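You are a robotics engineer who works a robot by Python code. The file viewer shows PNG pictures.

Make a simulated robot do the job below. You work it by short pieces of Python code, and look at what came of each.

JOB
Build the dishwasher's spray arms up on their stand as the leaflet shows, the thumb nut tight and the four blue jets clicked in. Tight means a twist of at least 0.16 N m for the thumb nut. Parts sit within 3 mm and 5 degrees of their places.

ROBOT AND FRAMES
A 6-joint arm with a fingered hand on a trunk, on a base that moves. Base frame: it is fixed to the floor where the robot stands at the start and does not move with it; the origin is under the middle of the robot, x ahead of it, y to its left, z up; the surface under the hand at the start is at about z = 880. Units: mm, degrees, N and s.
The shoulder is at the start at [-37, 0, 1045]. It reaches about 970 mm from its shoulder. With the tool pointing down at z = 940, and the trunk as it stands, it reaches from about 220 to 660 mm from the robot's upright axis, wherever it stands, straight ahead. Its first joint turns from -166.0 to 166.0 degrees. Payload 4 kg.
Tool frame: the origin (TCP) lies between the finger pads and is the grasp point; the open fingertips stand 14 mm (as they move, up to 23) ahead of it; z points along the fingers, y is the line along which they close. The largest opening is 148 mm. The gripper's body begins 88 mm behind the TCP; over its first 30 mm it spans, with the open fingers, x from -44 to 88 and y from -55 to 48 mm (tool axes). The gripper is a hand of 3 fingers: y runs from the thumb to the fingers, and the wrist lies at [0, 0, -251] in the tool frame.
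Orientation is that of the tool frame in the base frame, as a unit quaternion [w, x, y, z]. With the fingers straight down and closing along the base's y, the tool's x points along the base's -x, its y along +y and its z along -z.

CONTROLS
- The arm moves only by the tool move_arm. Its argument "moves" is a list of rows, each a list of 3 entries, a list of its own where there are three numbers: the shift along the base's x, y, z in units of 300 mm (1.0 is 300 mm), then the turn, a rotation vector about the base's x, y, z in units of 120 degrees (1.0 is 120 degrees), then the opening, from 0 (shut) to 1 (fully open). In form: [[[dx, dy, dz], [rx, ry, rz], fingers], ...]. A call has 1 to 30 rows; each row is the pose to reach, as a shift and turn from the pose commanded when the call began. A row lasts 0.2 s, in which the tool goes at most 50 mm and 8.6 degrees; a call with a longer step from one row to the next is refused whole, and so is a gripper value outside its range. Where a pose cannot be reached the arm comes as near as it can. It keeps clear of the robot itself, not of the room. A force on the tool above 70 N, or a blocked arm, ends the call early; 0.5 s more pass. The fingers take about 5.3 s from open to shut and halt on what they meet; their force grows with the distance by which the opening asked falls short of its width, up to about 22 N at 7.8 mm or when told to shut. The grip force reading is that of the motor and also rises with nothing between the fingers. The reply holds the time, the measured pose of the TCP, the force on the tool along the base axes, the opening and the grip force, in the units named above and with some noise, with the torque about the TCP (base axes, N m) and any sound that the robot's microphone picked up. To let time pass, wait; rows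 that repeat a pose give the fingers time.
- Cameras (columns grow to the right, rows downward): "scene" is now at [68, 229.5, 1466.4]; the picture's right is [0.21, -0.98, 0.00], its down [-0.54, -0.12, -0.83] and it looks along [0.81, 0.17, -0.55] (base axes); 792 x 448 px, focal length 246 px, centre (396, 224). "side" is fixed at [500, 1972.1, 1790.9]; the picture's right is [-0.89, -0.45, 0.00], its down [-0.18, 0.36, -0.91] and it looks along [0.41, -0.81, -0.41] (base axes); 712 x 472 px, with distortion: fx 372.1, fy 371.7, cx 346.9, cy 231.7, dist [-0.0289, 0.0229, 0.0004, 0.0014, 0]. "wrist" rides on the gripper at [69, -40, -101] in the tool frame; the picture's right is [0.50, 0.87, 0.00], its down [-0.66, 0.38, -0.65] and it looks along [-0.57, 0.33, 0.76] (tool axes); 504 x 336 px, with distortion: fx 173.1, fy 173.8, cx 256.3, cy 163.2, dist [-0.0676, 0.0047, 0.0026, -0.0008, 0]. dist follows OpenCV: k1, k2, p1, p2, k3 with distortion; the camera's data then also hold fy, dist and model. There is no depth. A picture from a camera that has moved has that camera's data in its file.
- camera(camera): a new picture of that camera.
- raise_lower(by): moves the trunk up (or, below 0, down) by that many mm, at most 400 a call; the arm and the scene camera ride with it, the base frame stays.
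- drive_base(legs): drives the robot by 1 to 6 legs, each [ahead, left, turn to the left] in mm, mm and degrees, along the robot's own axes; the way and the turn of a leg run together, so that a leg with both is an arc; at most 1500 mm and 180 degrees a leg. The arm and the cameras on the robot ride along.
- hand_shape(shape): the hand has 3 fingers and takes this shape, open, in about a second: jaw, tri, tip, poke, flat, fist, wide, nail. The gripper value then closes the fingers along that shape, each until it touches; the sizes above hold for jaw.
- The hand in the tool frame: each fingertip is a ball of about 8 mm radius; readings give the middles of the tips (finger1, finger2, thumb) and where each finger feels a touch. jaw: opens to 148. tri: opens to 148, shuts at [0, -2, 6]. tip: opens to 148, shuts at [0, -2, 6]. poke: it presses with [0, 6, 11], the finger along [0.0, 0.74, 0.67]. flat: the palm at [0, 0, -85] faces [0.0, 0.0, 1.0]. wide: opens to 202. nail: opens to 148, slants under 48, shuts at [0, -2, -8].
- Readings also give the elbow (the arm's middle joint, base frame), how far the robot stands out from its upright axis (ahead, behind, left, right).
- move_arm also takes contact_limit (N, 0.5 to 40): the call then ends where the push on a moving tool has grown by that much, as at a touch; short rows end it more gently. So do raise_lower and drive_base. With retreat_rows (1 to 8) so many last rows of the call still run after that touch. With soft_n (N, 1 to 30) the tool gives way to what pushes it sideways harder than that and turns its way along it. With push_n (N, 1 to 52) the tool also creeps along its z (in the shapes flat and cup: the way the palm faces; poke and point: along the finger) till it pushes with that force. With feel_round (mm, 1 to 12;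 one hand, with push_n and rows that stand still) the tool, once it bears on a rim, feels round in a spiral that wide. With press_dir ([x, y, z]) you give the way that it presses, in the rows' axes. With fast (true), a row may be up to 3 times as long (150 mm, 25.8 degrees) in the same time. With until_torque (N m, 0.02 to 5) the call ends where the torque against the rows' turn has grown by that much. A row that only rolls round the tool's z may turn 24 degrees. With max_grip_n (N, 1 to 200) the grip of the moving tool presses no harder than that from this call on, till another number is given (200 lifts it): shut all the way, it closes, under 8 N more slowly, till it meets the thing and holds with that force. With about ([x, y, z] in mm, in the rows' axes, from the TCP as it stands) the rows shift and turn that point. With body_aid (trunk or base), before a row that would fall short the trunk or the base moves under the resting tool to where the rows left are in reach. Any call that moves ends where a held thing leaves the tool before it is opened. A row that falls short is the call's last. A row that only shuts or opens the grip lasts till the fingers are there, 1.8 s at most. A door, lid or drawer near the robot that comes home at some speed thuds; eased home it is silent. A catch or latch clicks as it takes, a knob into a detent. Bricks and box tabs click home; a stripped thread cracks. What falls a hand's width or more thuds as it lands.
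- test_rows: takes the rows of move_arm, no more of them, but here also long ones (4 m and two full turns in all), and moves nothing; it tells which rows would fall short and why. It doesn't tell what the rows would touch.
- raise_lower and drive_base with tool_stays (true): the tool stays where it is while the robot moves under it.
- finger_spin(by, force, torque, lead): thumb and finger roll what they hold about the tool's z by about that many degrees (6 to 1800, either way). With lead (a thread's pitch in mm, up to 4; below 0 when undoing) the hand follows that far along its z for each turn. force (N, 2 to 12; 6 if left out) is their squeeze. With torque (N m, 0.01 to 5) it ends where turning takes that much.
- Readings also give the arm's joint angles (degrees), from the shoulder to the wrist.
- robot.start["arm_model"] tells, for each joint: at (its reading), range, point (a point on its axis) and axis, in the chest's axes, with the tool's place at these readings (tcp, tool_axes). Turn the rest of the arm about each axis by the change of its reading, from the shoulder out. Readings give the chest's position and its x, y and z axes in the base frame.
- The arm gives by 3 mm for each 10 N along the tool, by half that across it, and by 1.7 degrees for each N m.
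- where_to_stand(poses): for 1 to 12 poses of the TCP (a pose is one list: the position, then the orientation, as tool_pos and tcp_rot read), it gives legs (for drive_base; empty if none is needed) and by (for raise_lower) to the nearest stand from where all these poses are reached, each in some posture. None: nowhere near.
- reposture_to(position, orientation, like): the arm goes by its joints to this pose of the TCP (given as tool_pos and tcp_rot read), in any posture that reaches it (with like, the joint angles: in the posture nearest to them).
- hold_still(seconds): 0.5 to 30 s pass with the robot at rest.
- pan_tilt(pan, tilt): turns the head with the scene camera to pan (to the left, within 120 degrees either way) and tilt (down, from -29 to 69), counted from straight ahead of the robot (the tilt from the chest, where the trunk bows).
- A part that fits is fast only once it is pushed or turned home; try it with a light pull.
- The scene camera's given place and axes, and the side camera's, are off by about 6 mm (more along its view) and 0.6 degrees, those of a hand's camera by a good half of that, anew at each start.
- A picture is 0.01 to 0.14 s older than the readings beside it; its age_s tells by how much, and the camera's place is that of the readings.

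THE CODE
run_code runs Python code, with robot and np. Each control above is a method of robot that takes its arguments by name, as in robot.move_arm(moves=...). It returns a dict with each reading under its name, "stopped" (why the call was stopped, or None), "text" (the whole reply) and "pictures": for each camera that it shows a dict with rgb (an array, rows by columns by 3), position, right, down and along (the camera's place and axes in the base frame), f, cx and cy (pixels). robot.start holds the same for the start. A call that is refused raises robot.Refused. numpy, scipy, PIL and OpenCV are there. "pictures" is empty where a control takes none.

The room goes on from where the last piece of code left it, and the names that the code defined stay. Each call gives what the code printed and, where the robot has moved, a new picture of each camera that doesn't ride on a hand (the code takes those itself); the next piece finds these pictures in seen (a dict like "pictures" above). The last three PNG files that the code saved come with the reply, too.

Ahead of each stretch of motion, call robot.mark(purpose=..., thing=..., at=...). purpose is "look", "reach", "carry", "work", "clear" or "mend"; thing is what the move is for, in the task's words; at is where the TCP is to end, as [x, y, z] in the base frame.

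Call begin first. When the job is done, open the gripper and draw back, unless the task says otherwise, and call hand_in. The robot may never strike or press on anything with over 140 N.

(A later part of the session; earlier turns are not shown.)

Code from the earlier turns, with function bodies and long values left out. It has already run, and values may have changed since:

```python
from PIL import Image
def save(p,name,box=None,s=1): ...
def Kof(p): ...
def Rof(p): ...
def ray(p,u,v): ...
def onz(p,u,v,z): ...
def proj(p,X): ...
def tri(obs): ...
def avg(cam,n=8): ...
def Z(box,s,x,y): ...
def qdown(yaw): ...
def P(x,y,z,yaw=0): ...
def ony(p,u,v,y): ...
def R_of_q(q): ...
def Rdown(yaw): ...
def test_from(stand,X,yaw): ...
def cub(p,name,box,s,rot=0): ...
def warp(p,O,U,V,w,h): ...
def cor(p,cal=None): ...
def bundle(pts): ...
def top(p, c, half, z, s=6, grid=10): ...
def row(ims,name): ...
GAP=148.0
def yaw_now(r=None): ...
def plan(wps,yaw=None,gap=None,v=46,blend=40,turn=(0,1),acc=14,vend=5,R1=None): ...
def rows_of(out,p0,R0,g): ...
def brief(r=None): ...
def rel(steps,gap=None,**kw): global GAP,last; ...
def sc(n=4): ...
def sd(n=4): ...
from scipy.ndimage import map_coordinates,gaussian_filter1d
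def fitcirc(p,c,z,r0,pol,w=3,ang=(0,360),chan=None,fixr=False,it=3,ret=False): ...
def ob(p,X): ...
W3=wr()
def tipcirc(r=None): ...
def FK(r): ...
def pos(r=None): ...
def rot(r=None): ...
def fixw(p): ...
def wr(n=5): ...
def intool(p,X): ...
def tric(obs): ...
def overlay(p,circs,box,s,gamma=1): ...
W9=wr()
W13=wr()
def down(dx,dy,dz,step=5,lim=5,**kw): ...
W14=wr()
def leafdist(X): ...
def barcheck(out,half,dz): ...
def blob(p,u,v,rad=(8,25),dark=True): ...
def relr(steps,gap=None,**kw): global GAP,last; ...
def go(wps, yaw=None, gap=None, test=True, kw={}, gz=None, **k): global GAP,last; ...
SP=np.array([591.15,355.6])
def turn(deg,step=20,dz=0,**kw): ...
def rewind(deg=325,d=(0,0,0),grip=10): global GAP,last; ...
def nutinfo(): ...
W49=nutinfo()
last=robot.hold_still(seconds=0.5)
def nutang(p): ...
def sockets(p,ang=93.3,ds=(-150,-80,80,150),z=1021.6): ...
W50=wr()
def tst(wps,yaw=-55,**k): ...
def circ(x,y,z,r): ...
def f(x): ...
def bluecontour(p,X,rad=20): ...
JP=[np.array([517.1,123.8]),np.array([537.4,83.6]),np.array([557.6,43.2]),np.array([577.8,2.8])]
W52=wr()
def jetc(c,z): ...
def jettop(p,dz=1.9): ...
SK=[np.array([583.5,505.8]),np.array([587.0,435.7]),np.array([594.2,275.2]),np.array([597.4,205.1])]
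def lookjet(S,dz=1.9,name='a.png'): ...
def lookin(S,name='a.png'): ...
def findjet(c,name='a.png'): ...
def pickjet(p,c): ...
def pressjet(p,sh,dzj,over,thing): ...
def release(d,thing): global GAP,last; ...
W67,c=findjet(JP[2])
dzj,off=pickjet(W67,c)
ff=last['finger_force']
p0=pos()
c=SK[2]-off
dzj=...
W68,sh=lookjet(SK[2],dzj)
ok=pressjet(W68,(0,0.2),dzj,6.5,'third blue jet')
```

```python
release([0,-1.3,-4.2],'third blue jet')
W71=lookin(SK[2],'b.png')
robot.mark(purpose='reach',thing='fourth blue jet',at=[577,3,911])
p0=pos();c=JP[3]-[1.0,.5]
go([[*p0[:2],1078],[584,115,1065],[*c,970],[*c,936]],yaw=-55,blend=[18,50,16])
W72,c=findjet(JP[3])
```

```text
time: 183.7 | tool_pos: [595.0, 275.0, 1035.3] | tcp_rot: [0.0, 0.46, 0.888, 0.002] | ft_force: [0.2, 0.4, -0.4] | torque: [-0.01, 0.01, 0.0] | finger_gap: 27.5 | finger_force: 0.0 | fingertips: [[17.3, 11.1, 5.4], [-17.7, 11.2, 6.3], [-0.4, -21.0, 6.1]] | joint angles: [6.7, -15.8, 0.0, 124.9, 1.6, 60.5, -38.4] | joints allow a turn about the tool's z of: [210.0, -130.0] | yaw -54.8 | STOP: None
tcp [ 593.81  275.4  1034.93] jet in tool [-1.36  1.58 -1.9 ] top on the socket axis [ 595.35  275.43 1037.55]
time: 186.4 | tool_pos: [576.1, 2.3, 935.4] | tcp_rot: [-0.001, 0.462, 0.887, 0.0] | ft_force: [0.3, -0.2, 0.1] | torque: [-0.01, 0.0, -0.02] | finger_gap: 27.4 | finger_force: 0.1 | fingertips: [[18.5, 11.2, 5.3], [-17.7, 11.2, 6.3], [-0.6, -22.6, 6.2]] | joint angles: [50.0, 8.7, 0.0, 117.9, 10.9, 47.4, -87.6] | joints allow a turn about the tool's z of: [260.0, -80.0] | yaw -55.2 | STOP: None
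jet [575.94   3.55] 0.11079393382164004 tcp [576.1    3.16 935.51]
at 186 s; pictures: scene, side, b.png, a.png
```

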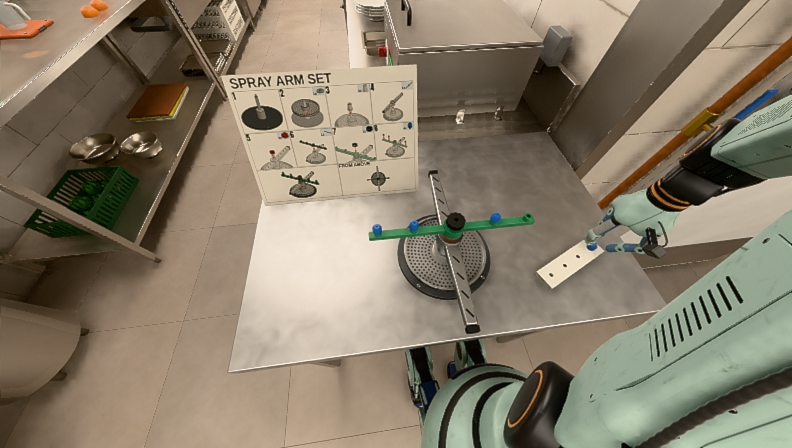

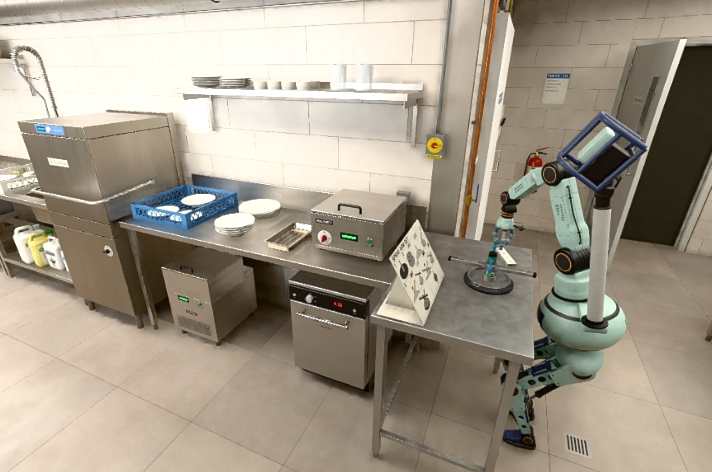

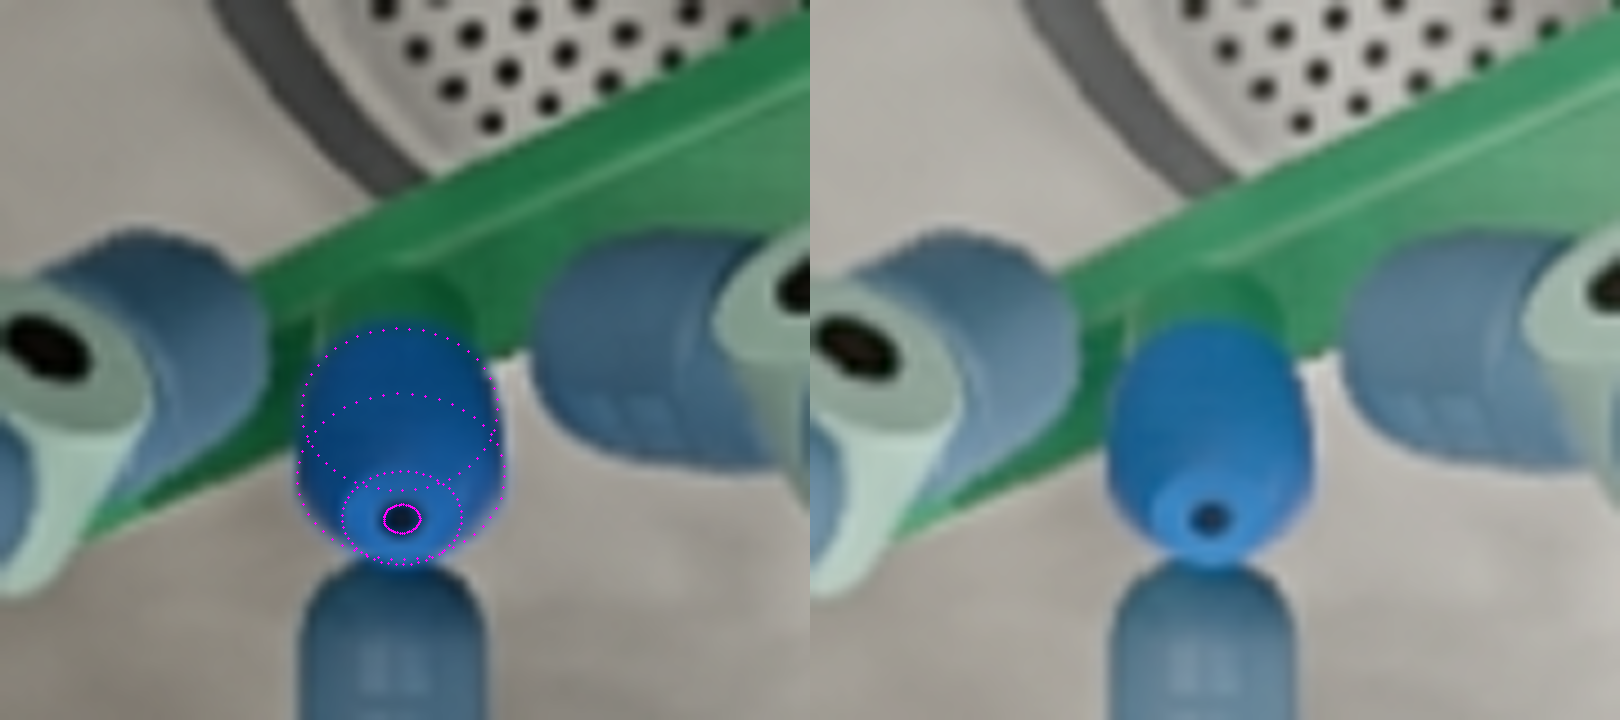

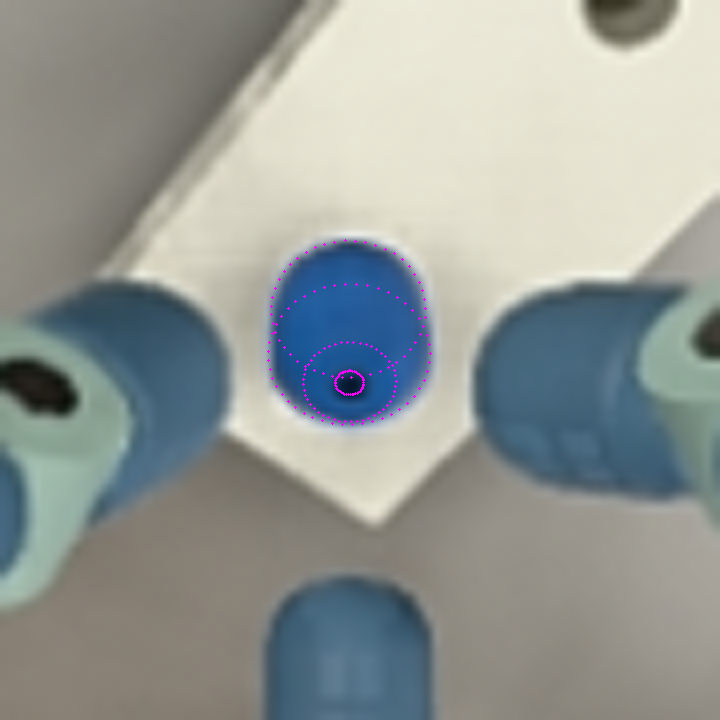

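```python
dzj,off=pickjet(W72,c+rot().apply([0,.7,0])[:2]);ff=last['finger_force']
SK[3]=np.array([599.0,205.5])
robot.mark(purpose='carry',thing='fourth blue jet',at=[598,205,1037])
p0=pos();c=SK[3]-off
go([[*p0[:2],965],[588,120,1080],[*c,1082],[*c,1060]],yaw=-55,blend=[25,45,12],acc=10)
if ff<10.5: dzj+=.4
W73,sh=lookjet(SK[3],dzj)
```

```text
time: 187.9 | tool_pos: [576.3, 2.9, 912.3] | tcp_rot: [0.0, 0.462, 0.887, 0.0] | ft_force: [0.1, 0.4, -0.3] | torque: [0.04, 0.02, 0.03] | finger_gap: 26.7 | finger_force: 0.1 | fingertips: [[19.7, 10.4, 5.4], [-17.7, 11.2, 6.3], [-0.2, -20.8, 6.5]] | joint angles: [49.6, 11.0, 0.0, 119.4, 11.6, 43.5, -88.2] | joints allow a turn about the tool's z of: [260.0, -80.0] | yaw -55.2 | STOP: None
time: 189.3 | tool_pos: [576.1, 2.8, 909.8] | tcp_rot: [0.0, 0.462, 0.887, 0.0] | ft_force: [-0.2, -0.5, -0.4] | mean force: [0.2, -0.11, 0.33] | torque: [0.01, -0.03, -0.01] | finger_gap: 14.0 | finger_force: 11.6 | fingertips: [[13.4, 7.5, 4.7], [-12.8, 7.1, 5.2], [0.2, -12.4, 5.2]] | touch: [[7.3, 5.1, 4.9], [-7.3, 5.3, 5.1], [-0.4, -7.8, 4.7]] | joint angles: [49.6, 11.1, 0.0, 119.5, 11.6, 43.3, -88.2] | joints allow a turn about the tool's z of: [260.0, -80.0] | yaw -55.2 | STOP: None
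dz 2.1480900003815577 [ 0.05  0.63 -2.15] [-0.33  1.78 -2.15]
time: 192.2 | tool_pos: [596.3, 205.5, 1059.6] | tcp_rot: [0.0, 0.463, 0.886, 0.001] | ft_force: [0.1, -1.0, -0.7] | torque: [-0.01, 0.0, -0.04] | finger_gap: 13.9 | finger_force: 12.4 | fingertips: [[13.4, 7.5, 4.7], [-12.9, 6.7, 5.0], [0.2, -12.4, 5.2]] | touch: [[8.5, 4.9, 4.6], [-8.3, 5.2, 4.7], [-0.4, -8.1, 5.0]] | joint angles: [20.9, -14.8, 0.0, 119.9, 4.1, 65.3, -52.9] | joints allow a turn about the tool's z of: [220.0, -120.0] | yaw -55.2 | STOP: None
tcp [ 596.81  205.31 1060.6 ] jet [ 598.42  206.07 1062.74] [-0.29  1.75 -2.15] socket [ 598.02  205.97 1021.6     4.03    0.01    1.  ] tilt [ 0.06  0.04 -0.  ] shift [-0.4  -0.09]
at 192 s; pictures: scene, side, b.png, a.png
```

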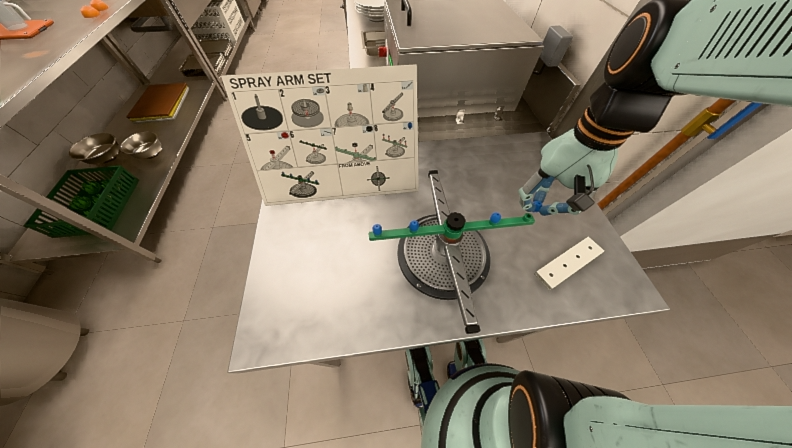

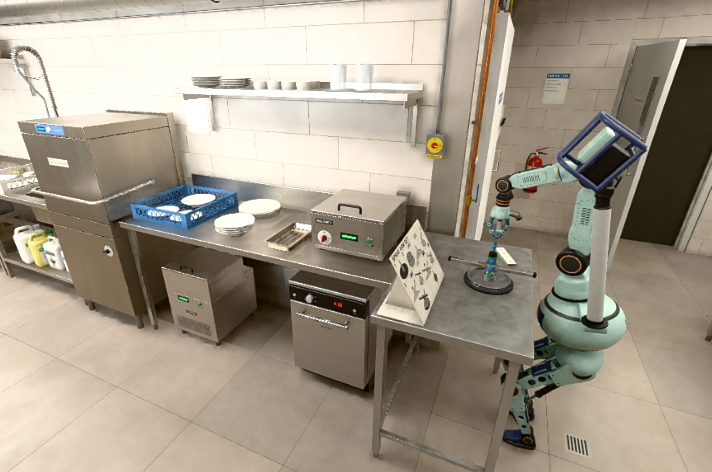

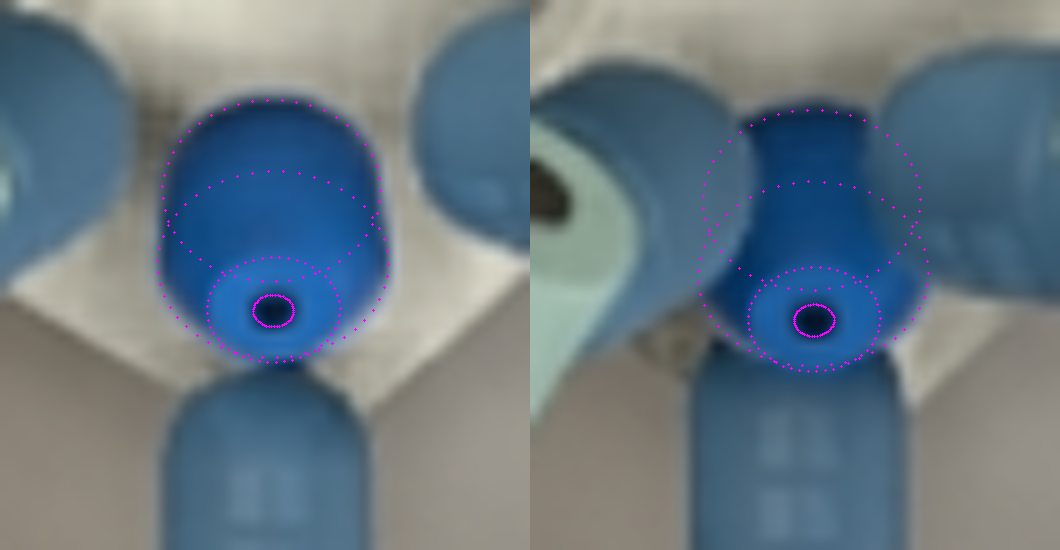

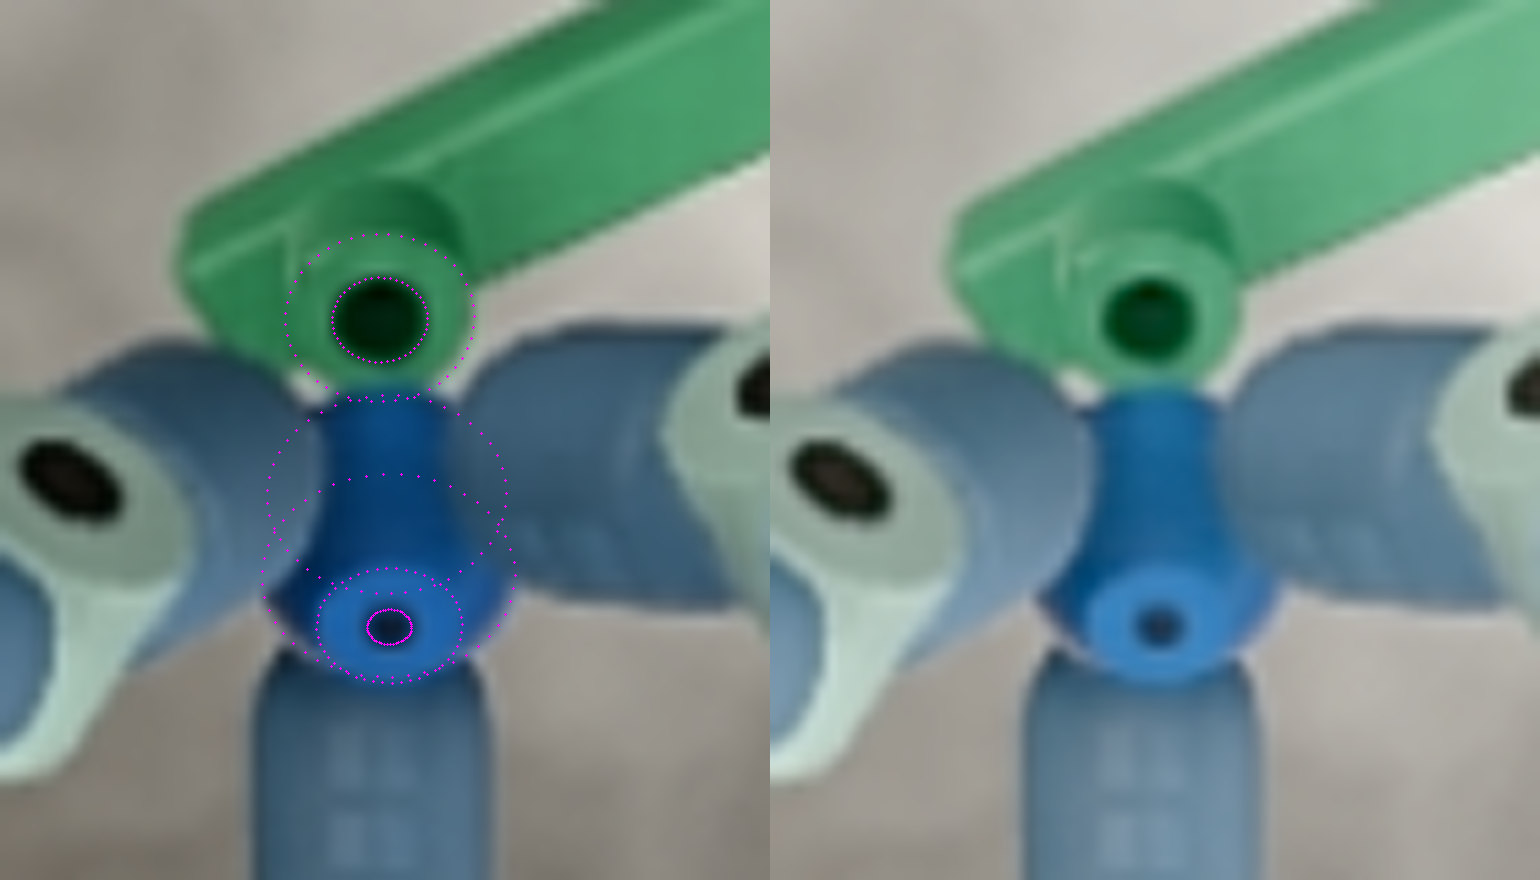

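```python
SK[3]=np.array([598.1,205.8])
ok=pressjet(W73,(0.0,-0.25),dzj,10.8,'fourth blue jet');print(ok)
W74=lookin(SK[3],'b.png')
if ok:
    rel([[0,0,4],[0,.2,10],[0,.6,14],[0,1,16.5]])
    W75=lookin(SK[3])
```

```text
time: 196.0 | tool_pos: [599.1, 203.2, 1027.9] | tcp_rot: [0.001, 0.463, 0.886, 0.0] | ft_force: [0.6, -0.8, 4.7] | torque: [0.05, 0.03, 0.01] | finger_gap: 15.3 | finger_force: 11.6 | fingertips: [[13.4, 7.5, 4.7], [-12.9, 6.7, 5.0], [0.2, -12.4, 5.2]] | touch: [[8.4, 4.3, 4.6], [-7.8, 5.3, 4.3], [-0.2, -8.0, 5.2]] | joint angles: [20.7, -12.6, 0.0, 123.5, 4.3, 59.4, -53.2] | joints allow a turn about the tool's z of: [220.0, -120.0] | heard: snap | yaw -55.2 | STOP: None
True
tcp [ 598.45  203.52 1027.31] jet in tool [-1.31  1.56 -1.9 ] top on the socket axis [ 597.58  204.63 1033.15]
time: 197.0 | tool_pos: [598.8, 205.6, 1042.8] | tcp_rot: [0.001, 0.463, 0.886, 0.0] | ft_force: [-0.1, 0.4, -0.5] | torque: [-0.07, 0.02, -0.04] | finger_gap: 15.4 | finger_force: 11.9 | fingertips: [[13.4, 7.5, 4.7], [-12.2, 6.3, 5.6], [0.2, -12.4, 5.2]] | touch: [[7.8, 5.2, 5.5], [-7.9, 4.4, 4.2], [-0.2, -9.0, 5.5]] | joint angles: [20.5, -13.7, 0.0, 122.0, 4.1, 62.0, -52.8] | joints allow a turn about the tool's z of: [220.0, -120.0] | yaw -55.1 | STOP: None
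tcp [ 598.1   205.67 1042.21] jet in tool [-0.25  2.02 -1.9 ] top on the socket axis [ 598.68  207.15 1045.79]
at 197 s; pictures: scene, side, b.png, a.png
```

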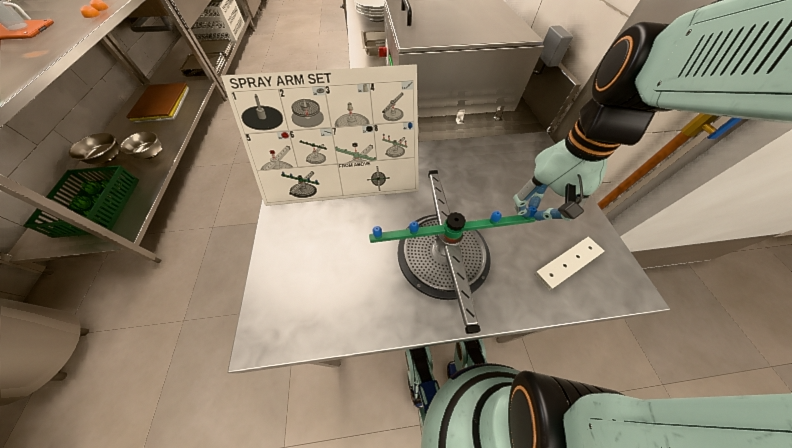

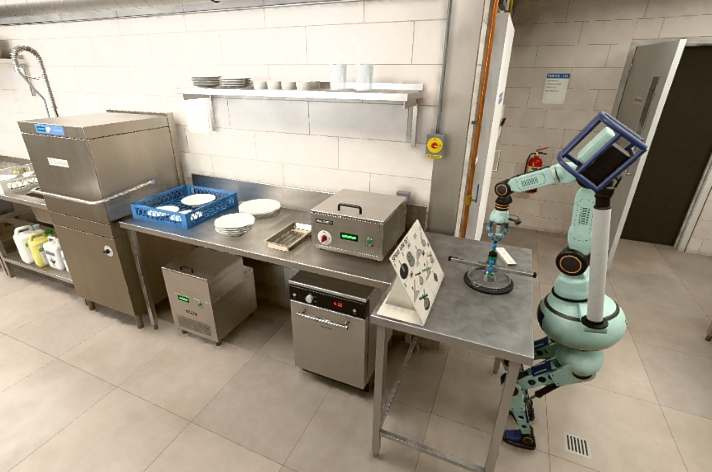

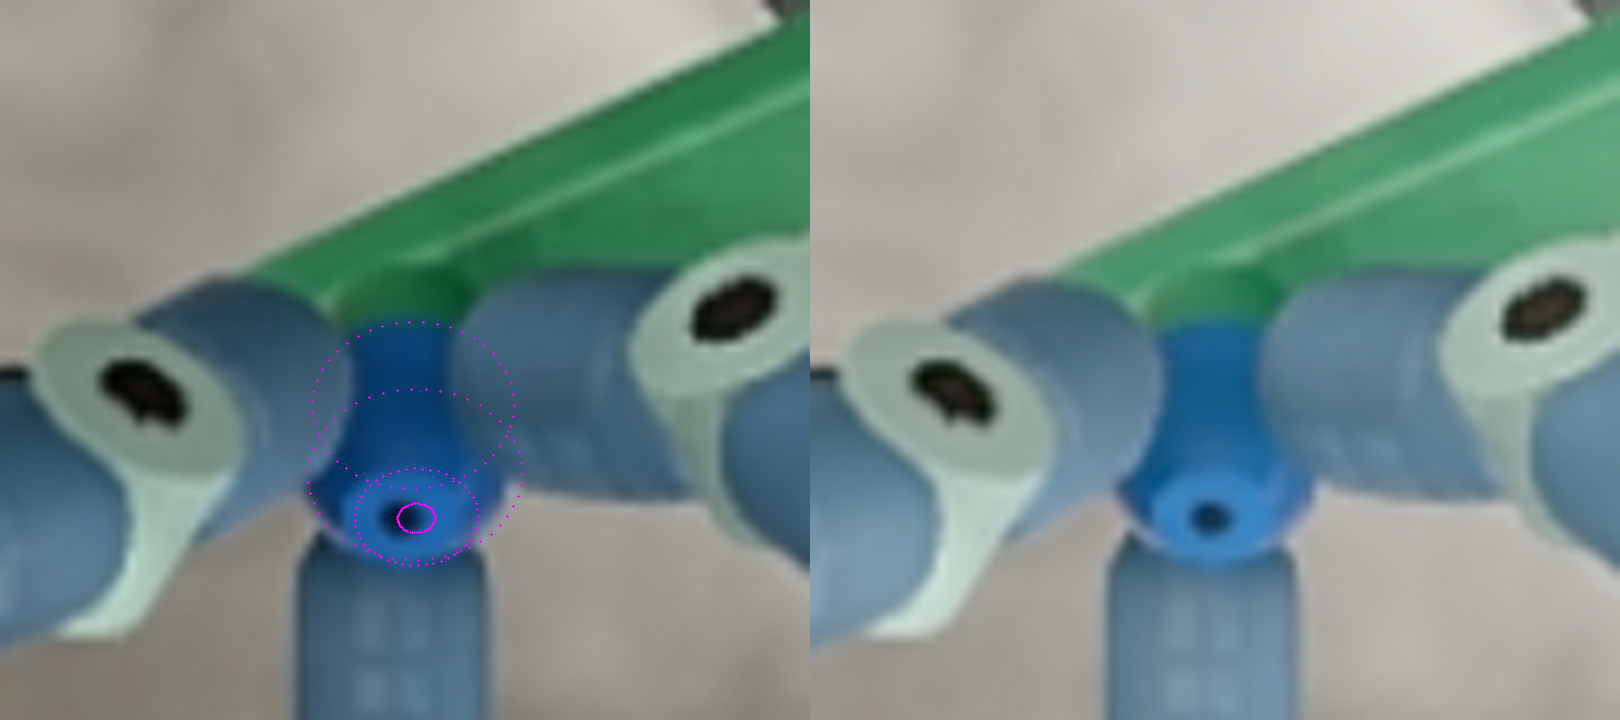

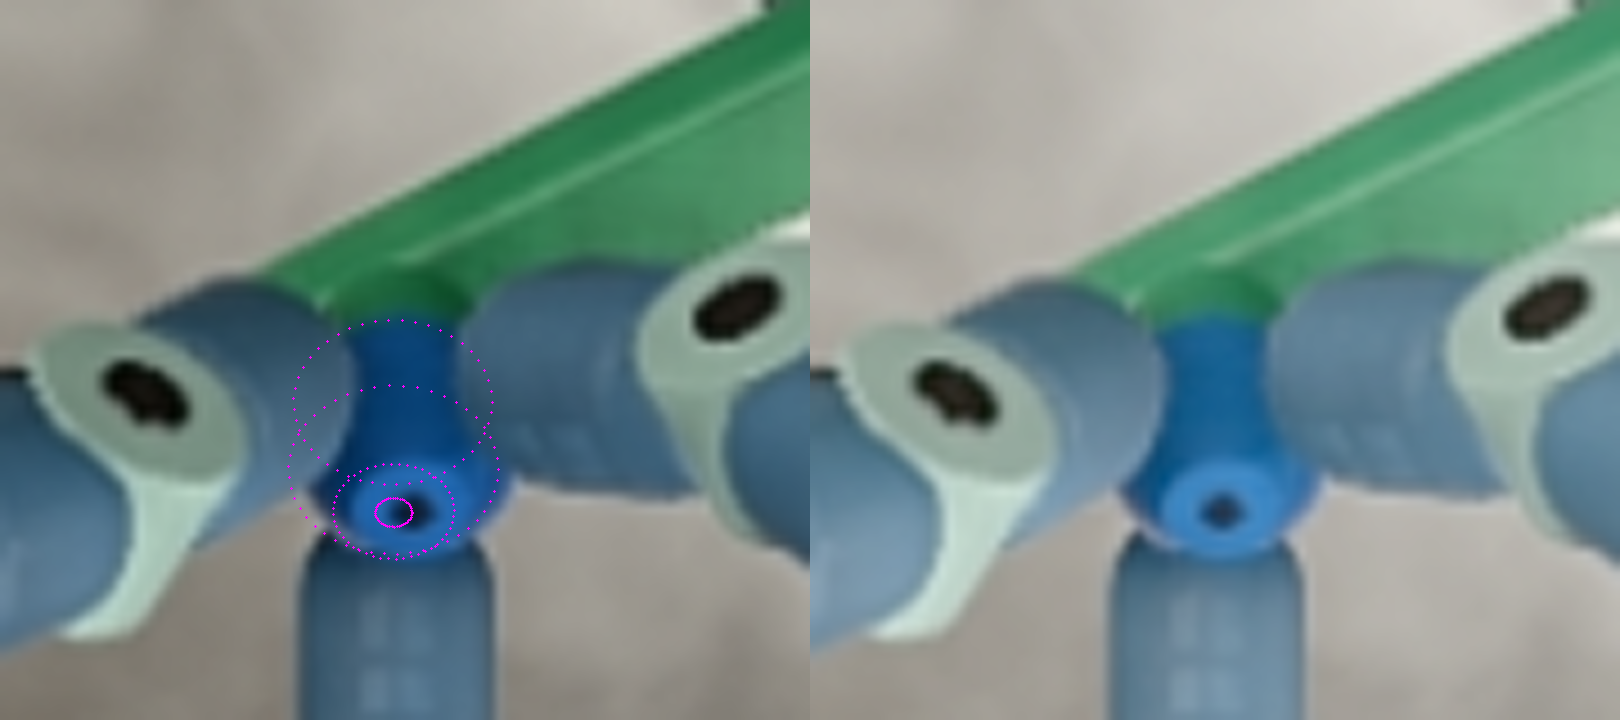

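```python
release([-0.7,-1.1,-6.5],'fourth blue jet')
W76=wr()
robot.mark(purpose='clear',thing='spray arm set',at=[615,170,1170])
p0=pos()
go([[*p0[:2],1100],[615,170,1170]],yaw=-55,gap=148,gz=1065,blend=30,v=22)
if last['finger_gap']<140: rel([[0,0,0]],gap=148)
S9=sc();D9=sd();W77=wr()
cub(S9,'a.png',(350,155,560,345),6);cub(D9,'b.png',(430,225,560,310),10)
Image.fromarray(np.hstack([top(S9,SP,200,z,2,50) for z in (972,1037.6)])).save('c.png')
```

```text
time: 198.2 | tool_pos: [597.1, 205.1, 1035.2] | tcp_rot: [0.0, 0.463, 0.887, 0.0] | ft_force: [-0.2, 0.9, -0.6] | torque: [-0.01, -0.02, 0.0] | finger_gap: 29.3 | finger_force: 0.1 | fingertips: [[19.2, 9.9, 5.0], [-18.9, 10.4, 6.7], [-0.3, -22.4, 5.0]] | joint angles: [20.7, -13.3, 0.0, 122.7, 4.2, 60.9, -53.1] | joints allow a turn about the tool's z of: [220.0, -120.0] | yaw -55.1 | STOP: None
time: 200.0 | tool_pos: [614.4, 169.5, 1168.7] | tcp_rot: [-0.001, 0.463, 0.887, 0.001] | ft_force: [-0.7, -0.1, -0.6] | torque: [-0.01, -0.04, -0.02] | finger_gap: 148.0 | finger_force: 0.0 | fingertips: [[70.8, 40.9, 5.4], [-72.4, 41.1, 5.6], [-0.2, -82.7, 5.9]] | joint angles: [27.9, -13.2, 0.0, 100.3, 4.9, 83.7, -58.7] | joints allow a turn about the tool's z of: [230.0, -110.0] | yaw -55.1 | STOP: None
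at 200 s; pictures: scene, side, a.png, b.png, c.png
```

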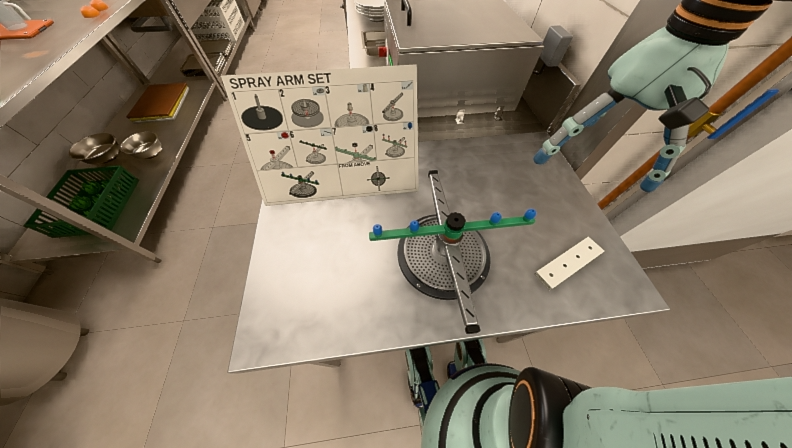

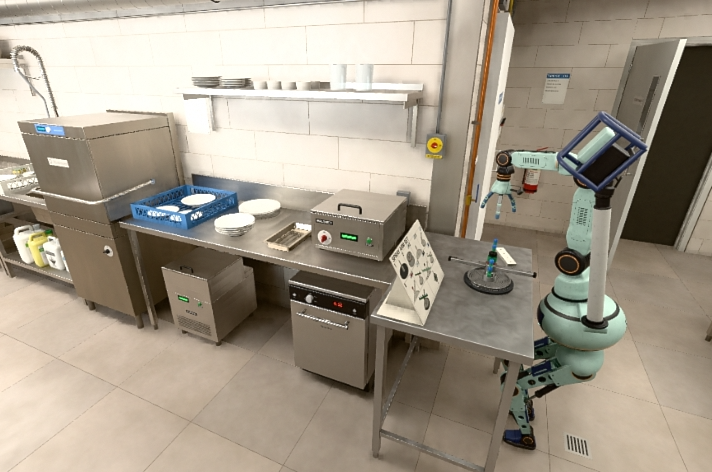

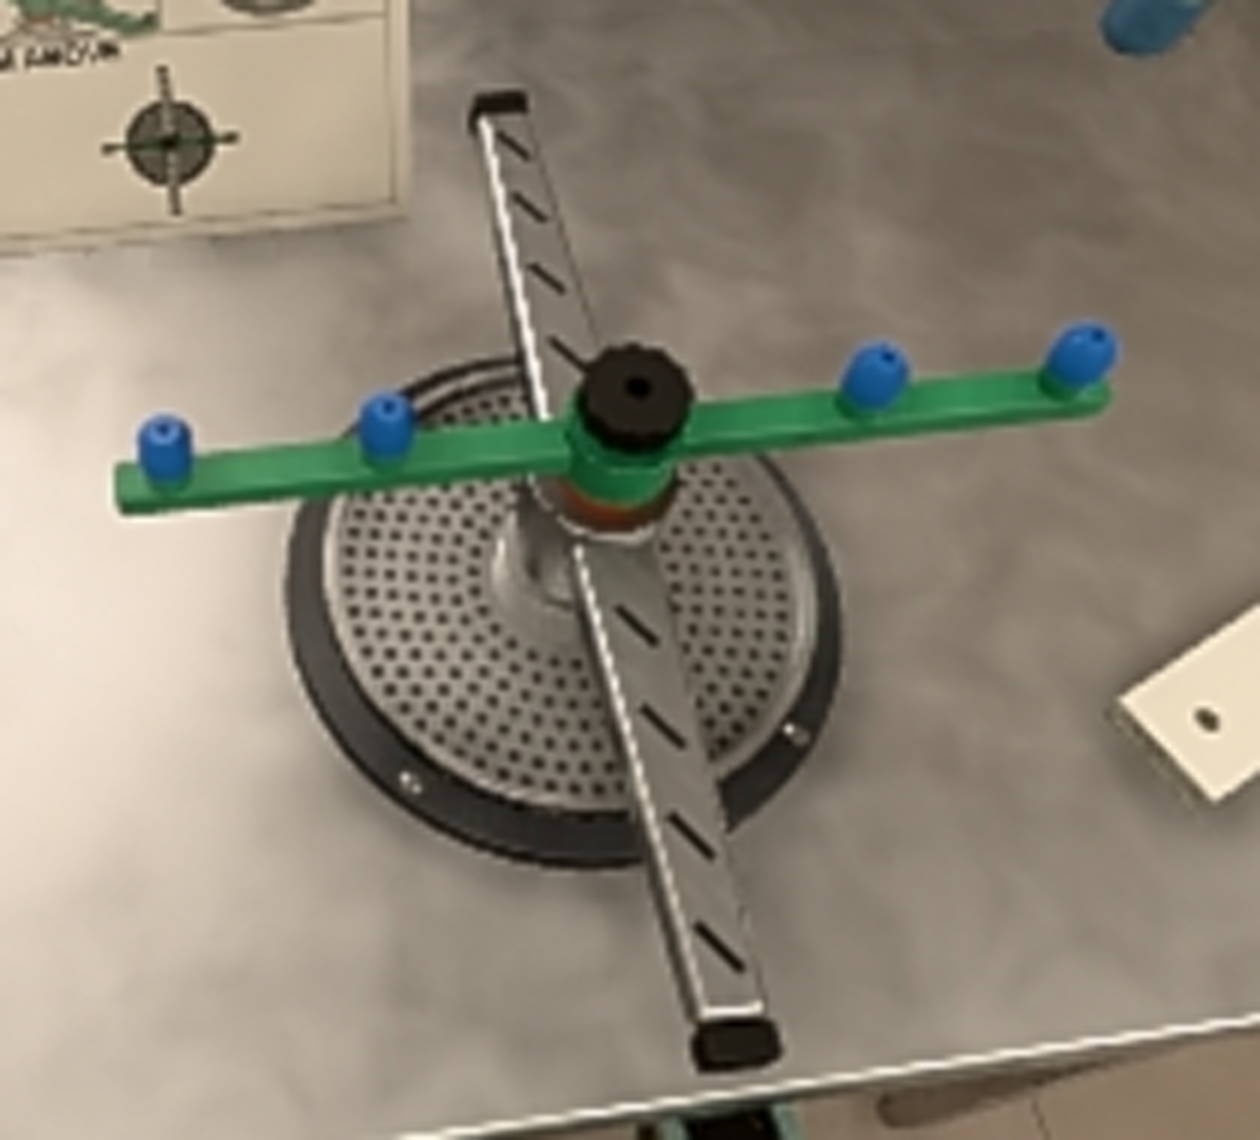

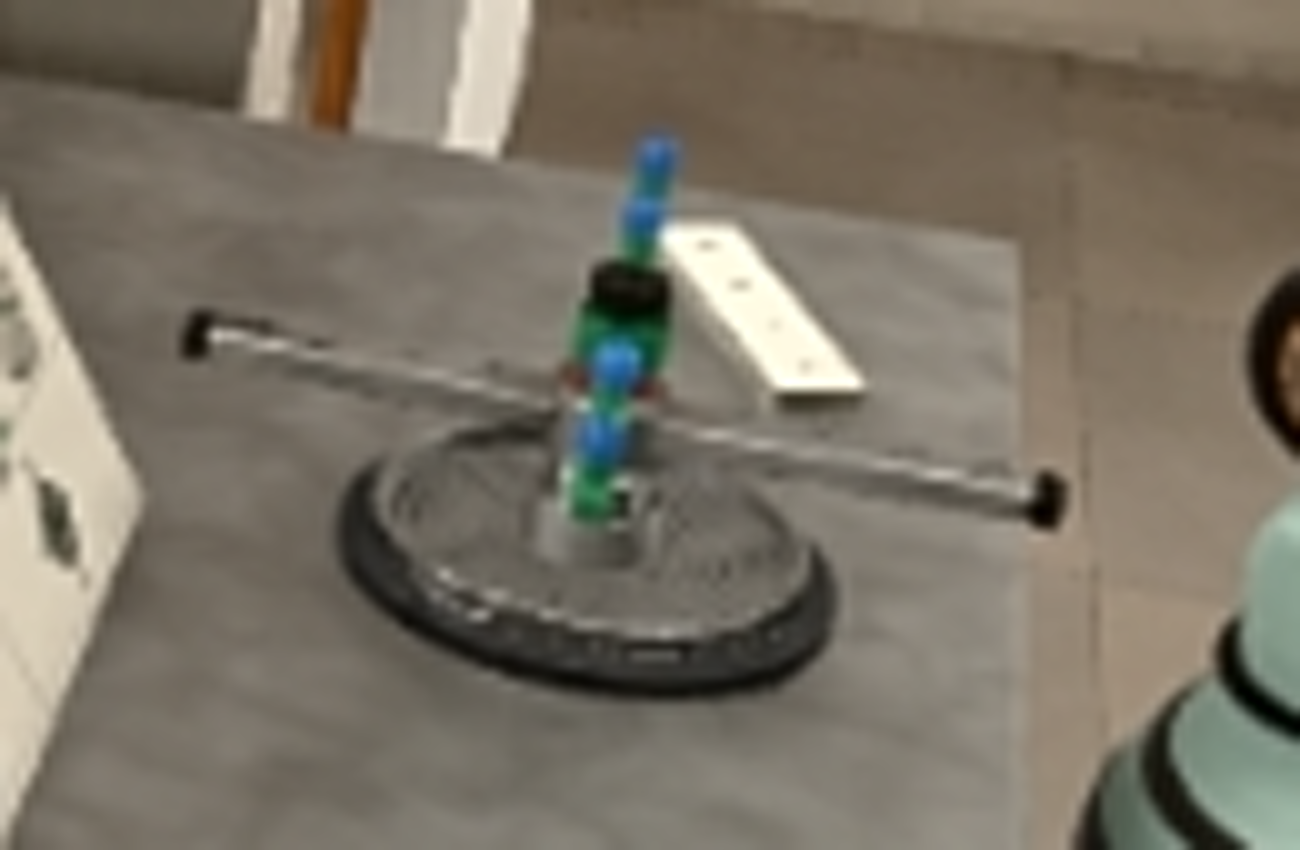

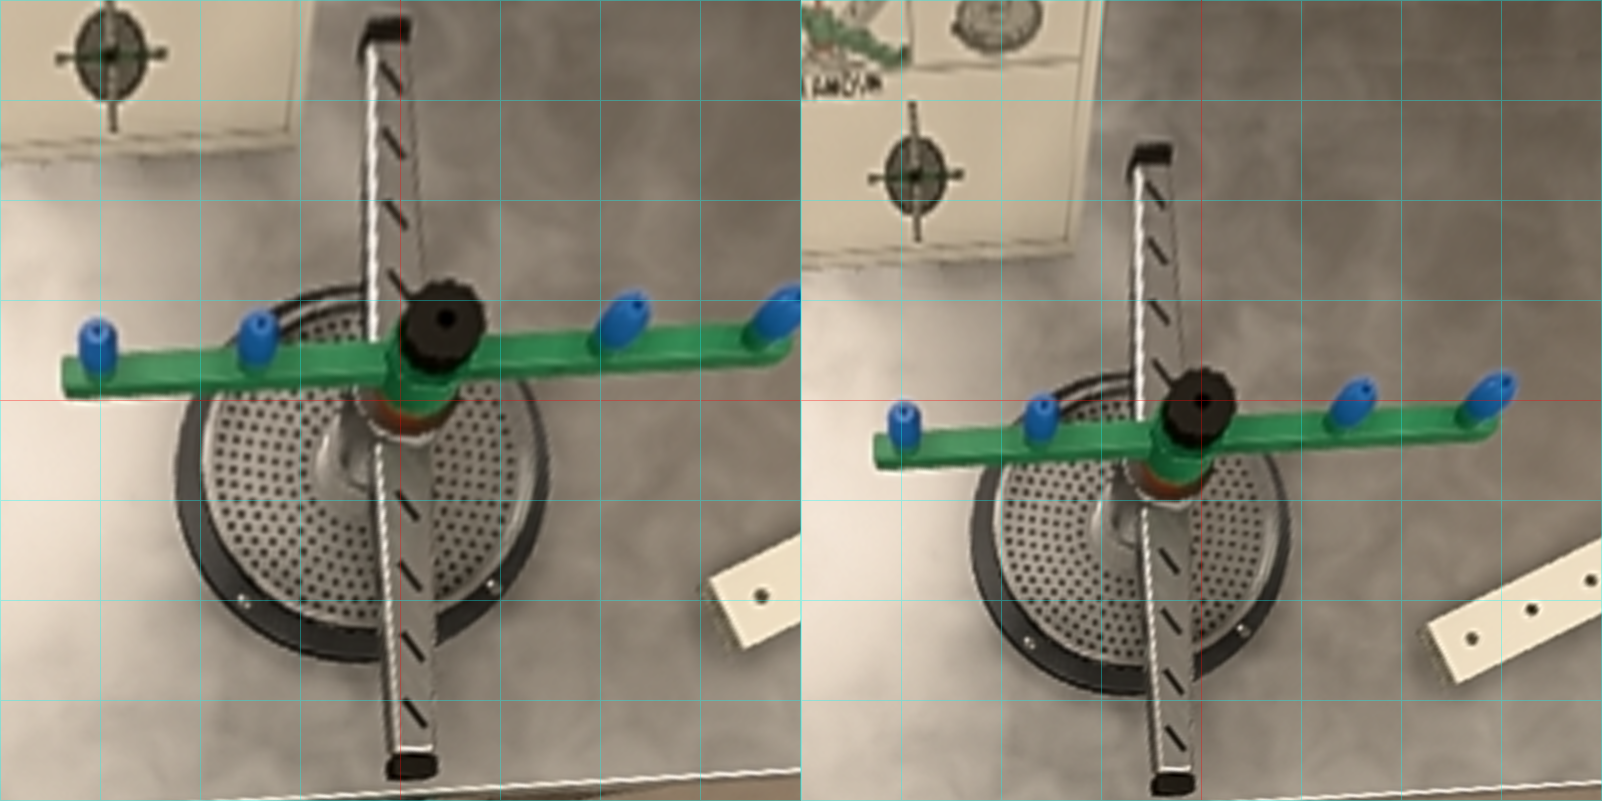

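```python
def nutang2(p):
    h=fitcirc(p,SP,1035,4.2,1,w=3);a=top(p,h,25,1035,10,0);g=a.astype(float).mean(2)
    d=h[:2]-p['position'][:2];az=np.degrees(np.arctan2(d[1],d[0]))
    th=np.radians(np.arange(-75,75,1.)+az);rr=np.arange(150,200)
    r=np.array([rr[np.argmax(gaussian_filter1d(map_coordinates(g,[250-rr*np.cos(t),250-rr*np.sin(t)],order=1),3,order=1))] for t in th],float)
    r-=gaussian_filter1d(r,12);c=(r*np.exp(12j*th)).mean();print(h,np.degrees(np.angle(c))/12,abs(c));return (255*(a/255.)**.6).astype(np.uint8)
row([nutang2(p) for p in (W49,W50,W77)],'a.png')
for p in (W73,W76): 
    try: nutang2(p)
    except Exception as e: print(e)
save(W77,'b.png',None,3)
cub(W52,'c.png',(350,0,504,230),6,180)
for z in (889,891,893): print(z,fitcirc(W14,SP,z,110,1,w=4,ang=[(100,150),(270,320)]),fitcirc(W13,SP,z,110,1,w=4,ang=[(110,170),(250,310)]),fitcirc(W9,SP,z,110,1,w=4,ang=[(100,150),(270,320)]))
for p,zs in ((W3,(890,892,894)),(W9,(900,902,904))):
    for z in zs: print(fitcirc(p,p['tcp'],z,89.8,0,w=3,ang=(140,280)))
```

```text
[ 590.36  355.25 1035.      4.19    0.1     1.  ] -7.918844360536931 1.876743869858385
[ 590.99  355.3  1035.      4.2     0.1     1.  ] -8.4024486990892 2.1143621476459376
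[ 591.13  354.26 1035.      4.13    0.09    1.  ] -6.4393491940356995 0.6633696338874916
[ 590.74  356.07 1035.      4.16    0.09    1.  ] -7.16943048930331 2.0875207737359274
[ 590.79  355.73 1035.      4.15    0.1     1.  ] -6.995101582083499 1.2977360421846433
889 [592.4  356.66 889.   112.22   0.1    1.  ] [592.39 355.98 889.   111.07   0.12   1.  ] [592.46 356.22 889.   112.61   0.13   0.77]
891 [591.61 356.2  891.   110.98   0.1    1.  ] [591.92 355.72 891.   110.29   0.14   1.  ] [591.89 355.93 891.   111.32   0.12   0.77]
893 [590.86 355.78 893.   109.77   0.1    1.  ] [591.39 355.4  893.   109.47   0.12   1.  ] [590.64 355.22 893.   109.77   0.08   0.77]
[551.94 685.52 890.    91.14   0.18   0.91]
[550.83 684.9  892.    89.69   0.18   0.91]
[549.55 684.17 894.    88.08   0.18   0.91]
[590.29 356.94 900.    91.49   0.08   0.86]
[589.32 356.38 902.    90.24   0.09   0.86]
[588.41 355.84 904.    89.03   0.09   0.86]
at 200 s; pictures: a.png, b.png, c.png
```

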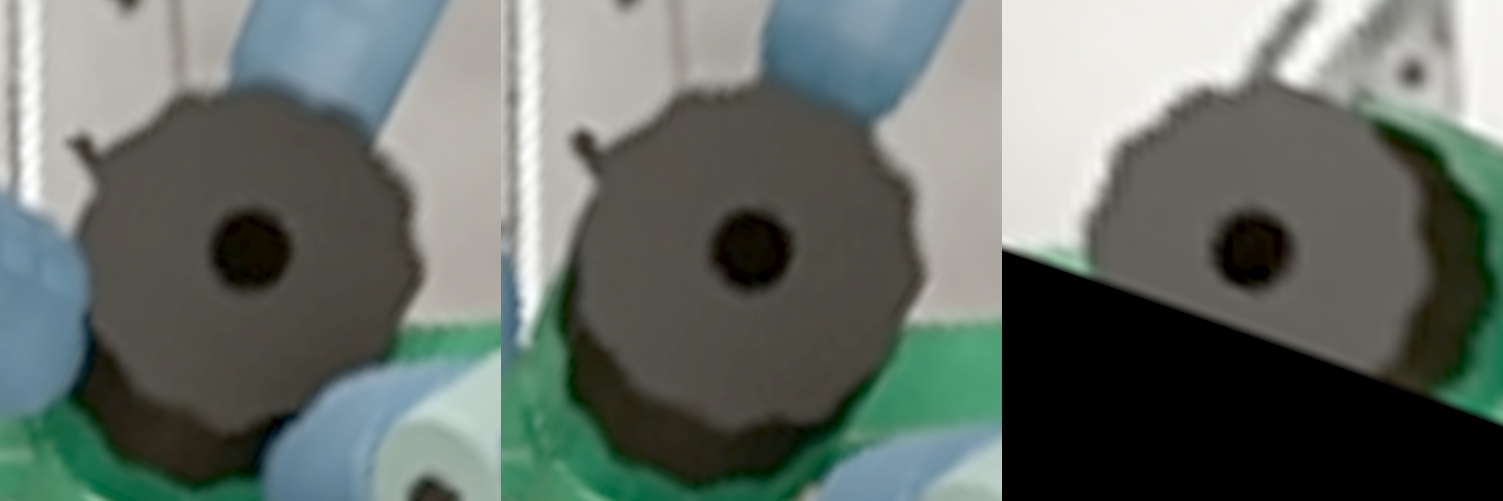

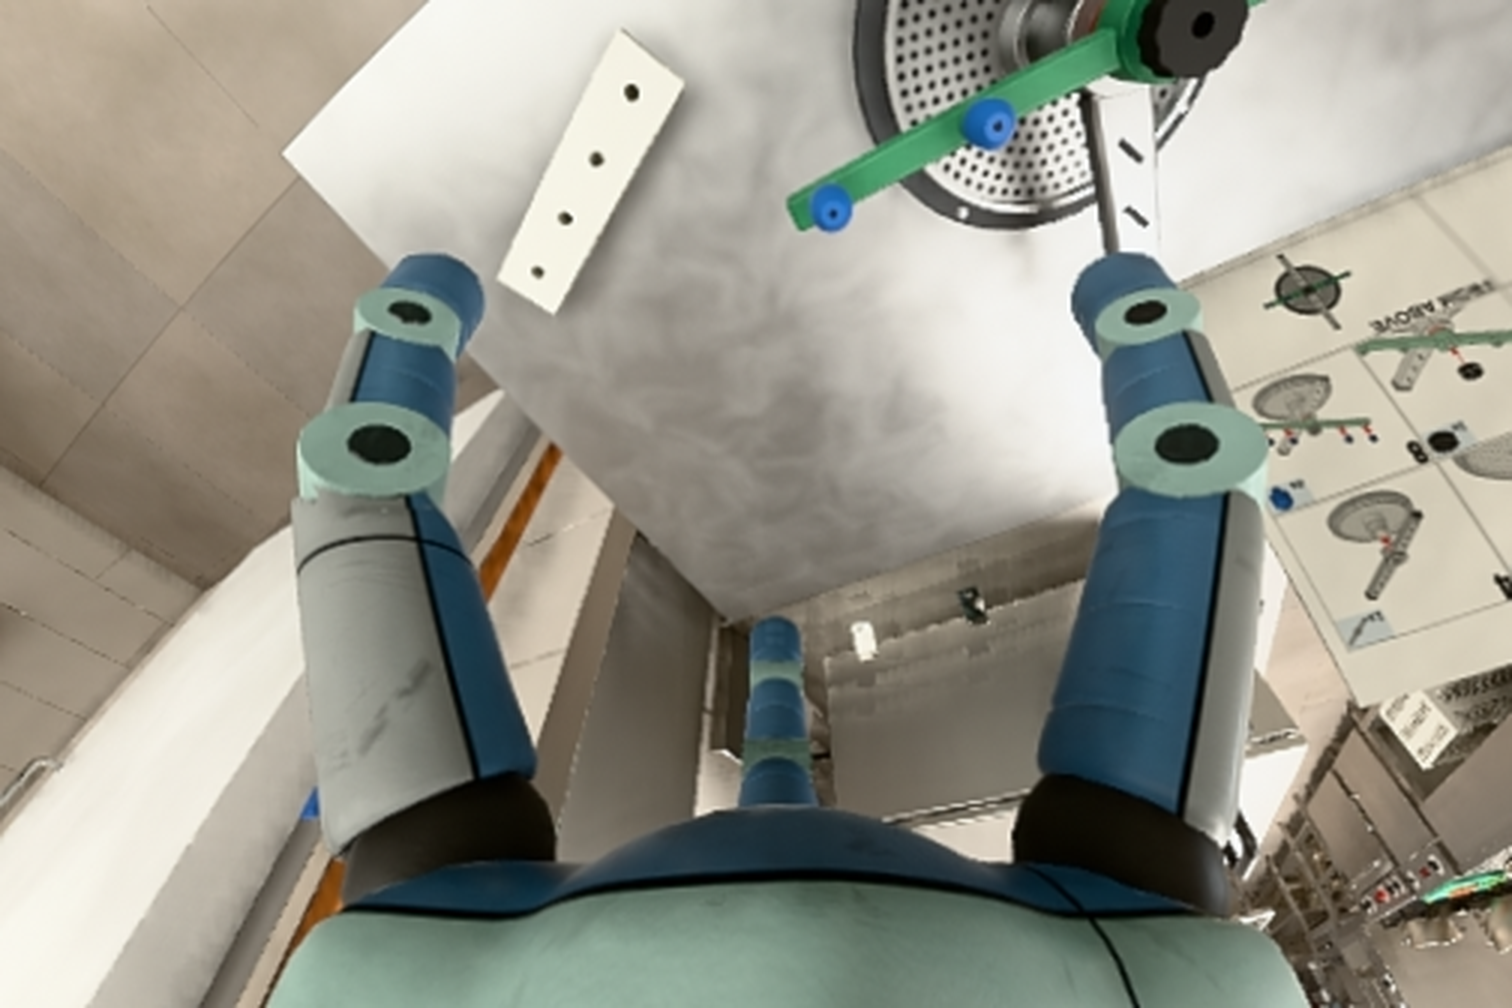

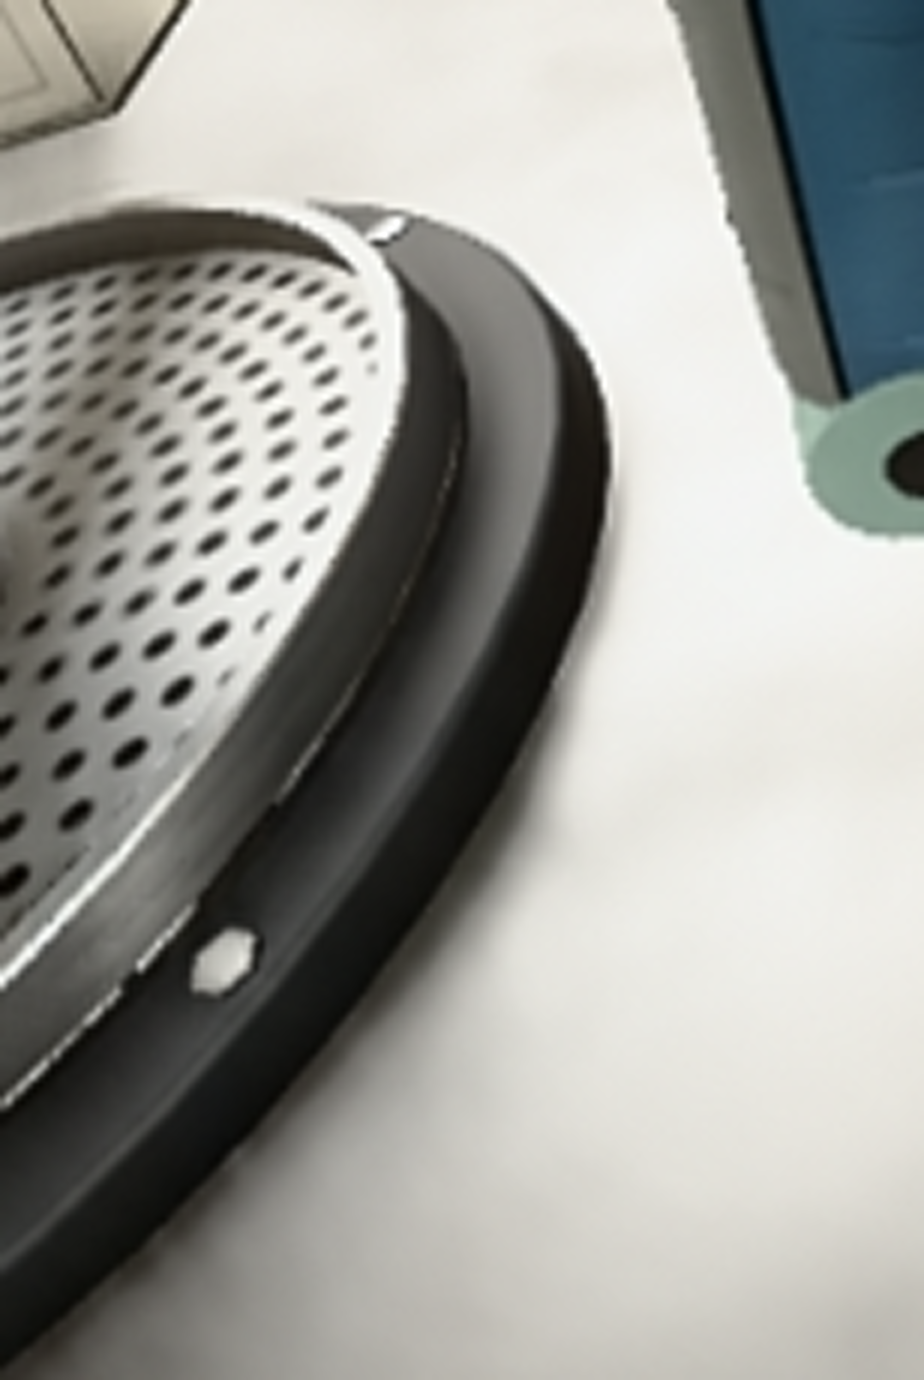

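Request:
hand_in()

```text
Handed in.
```

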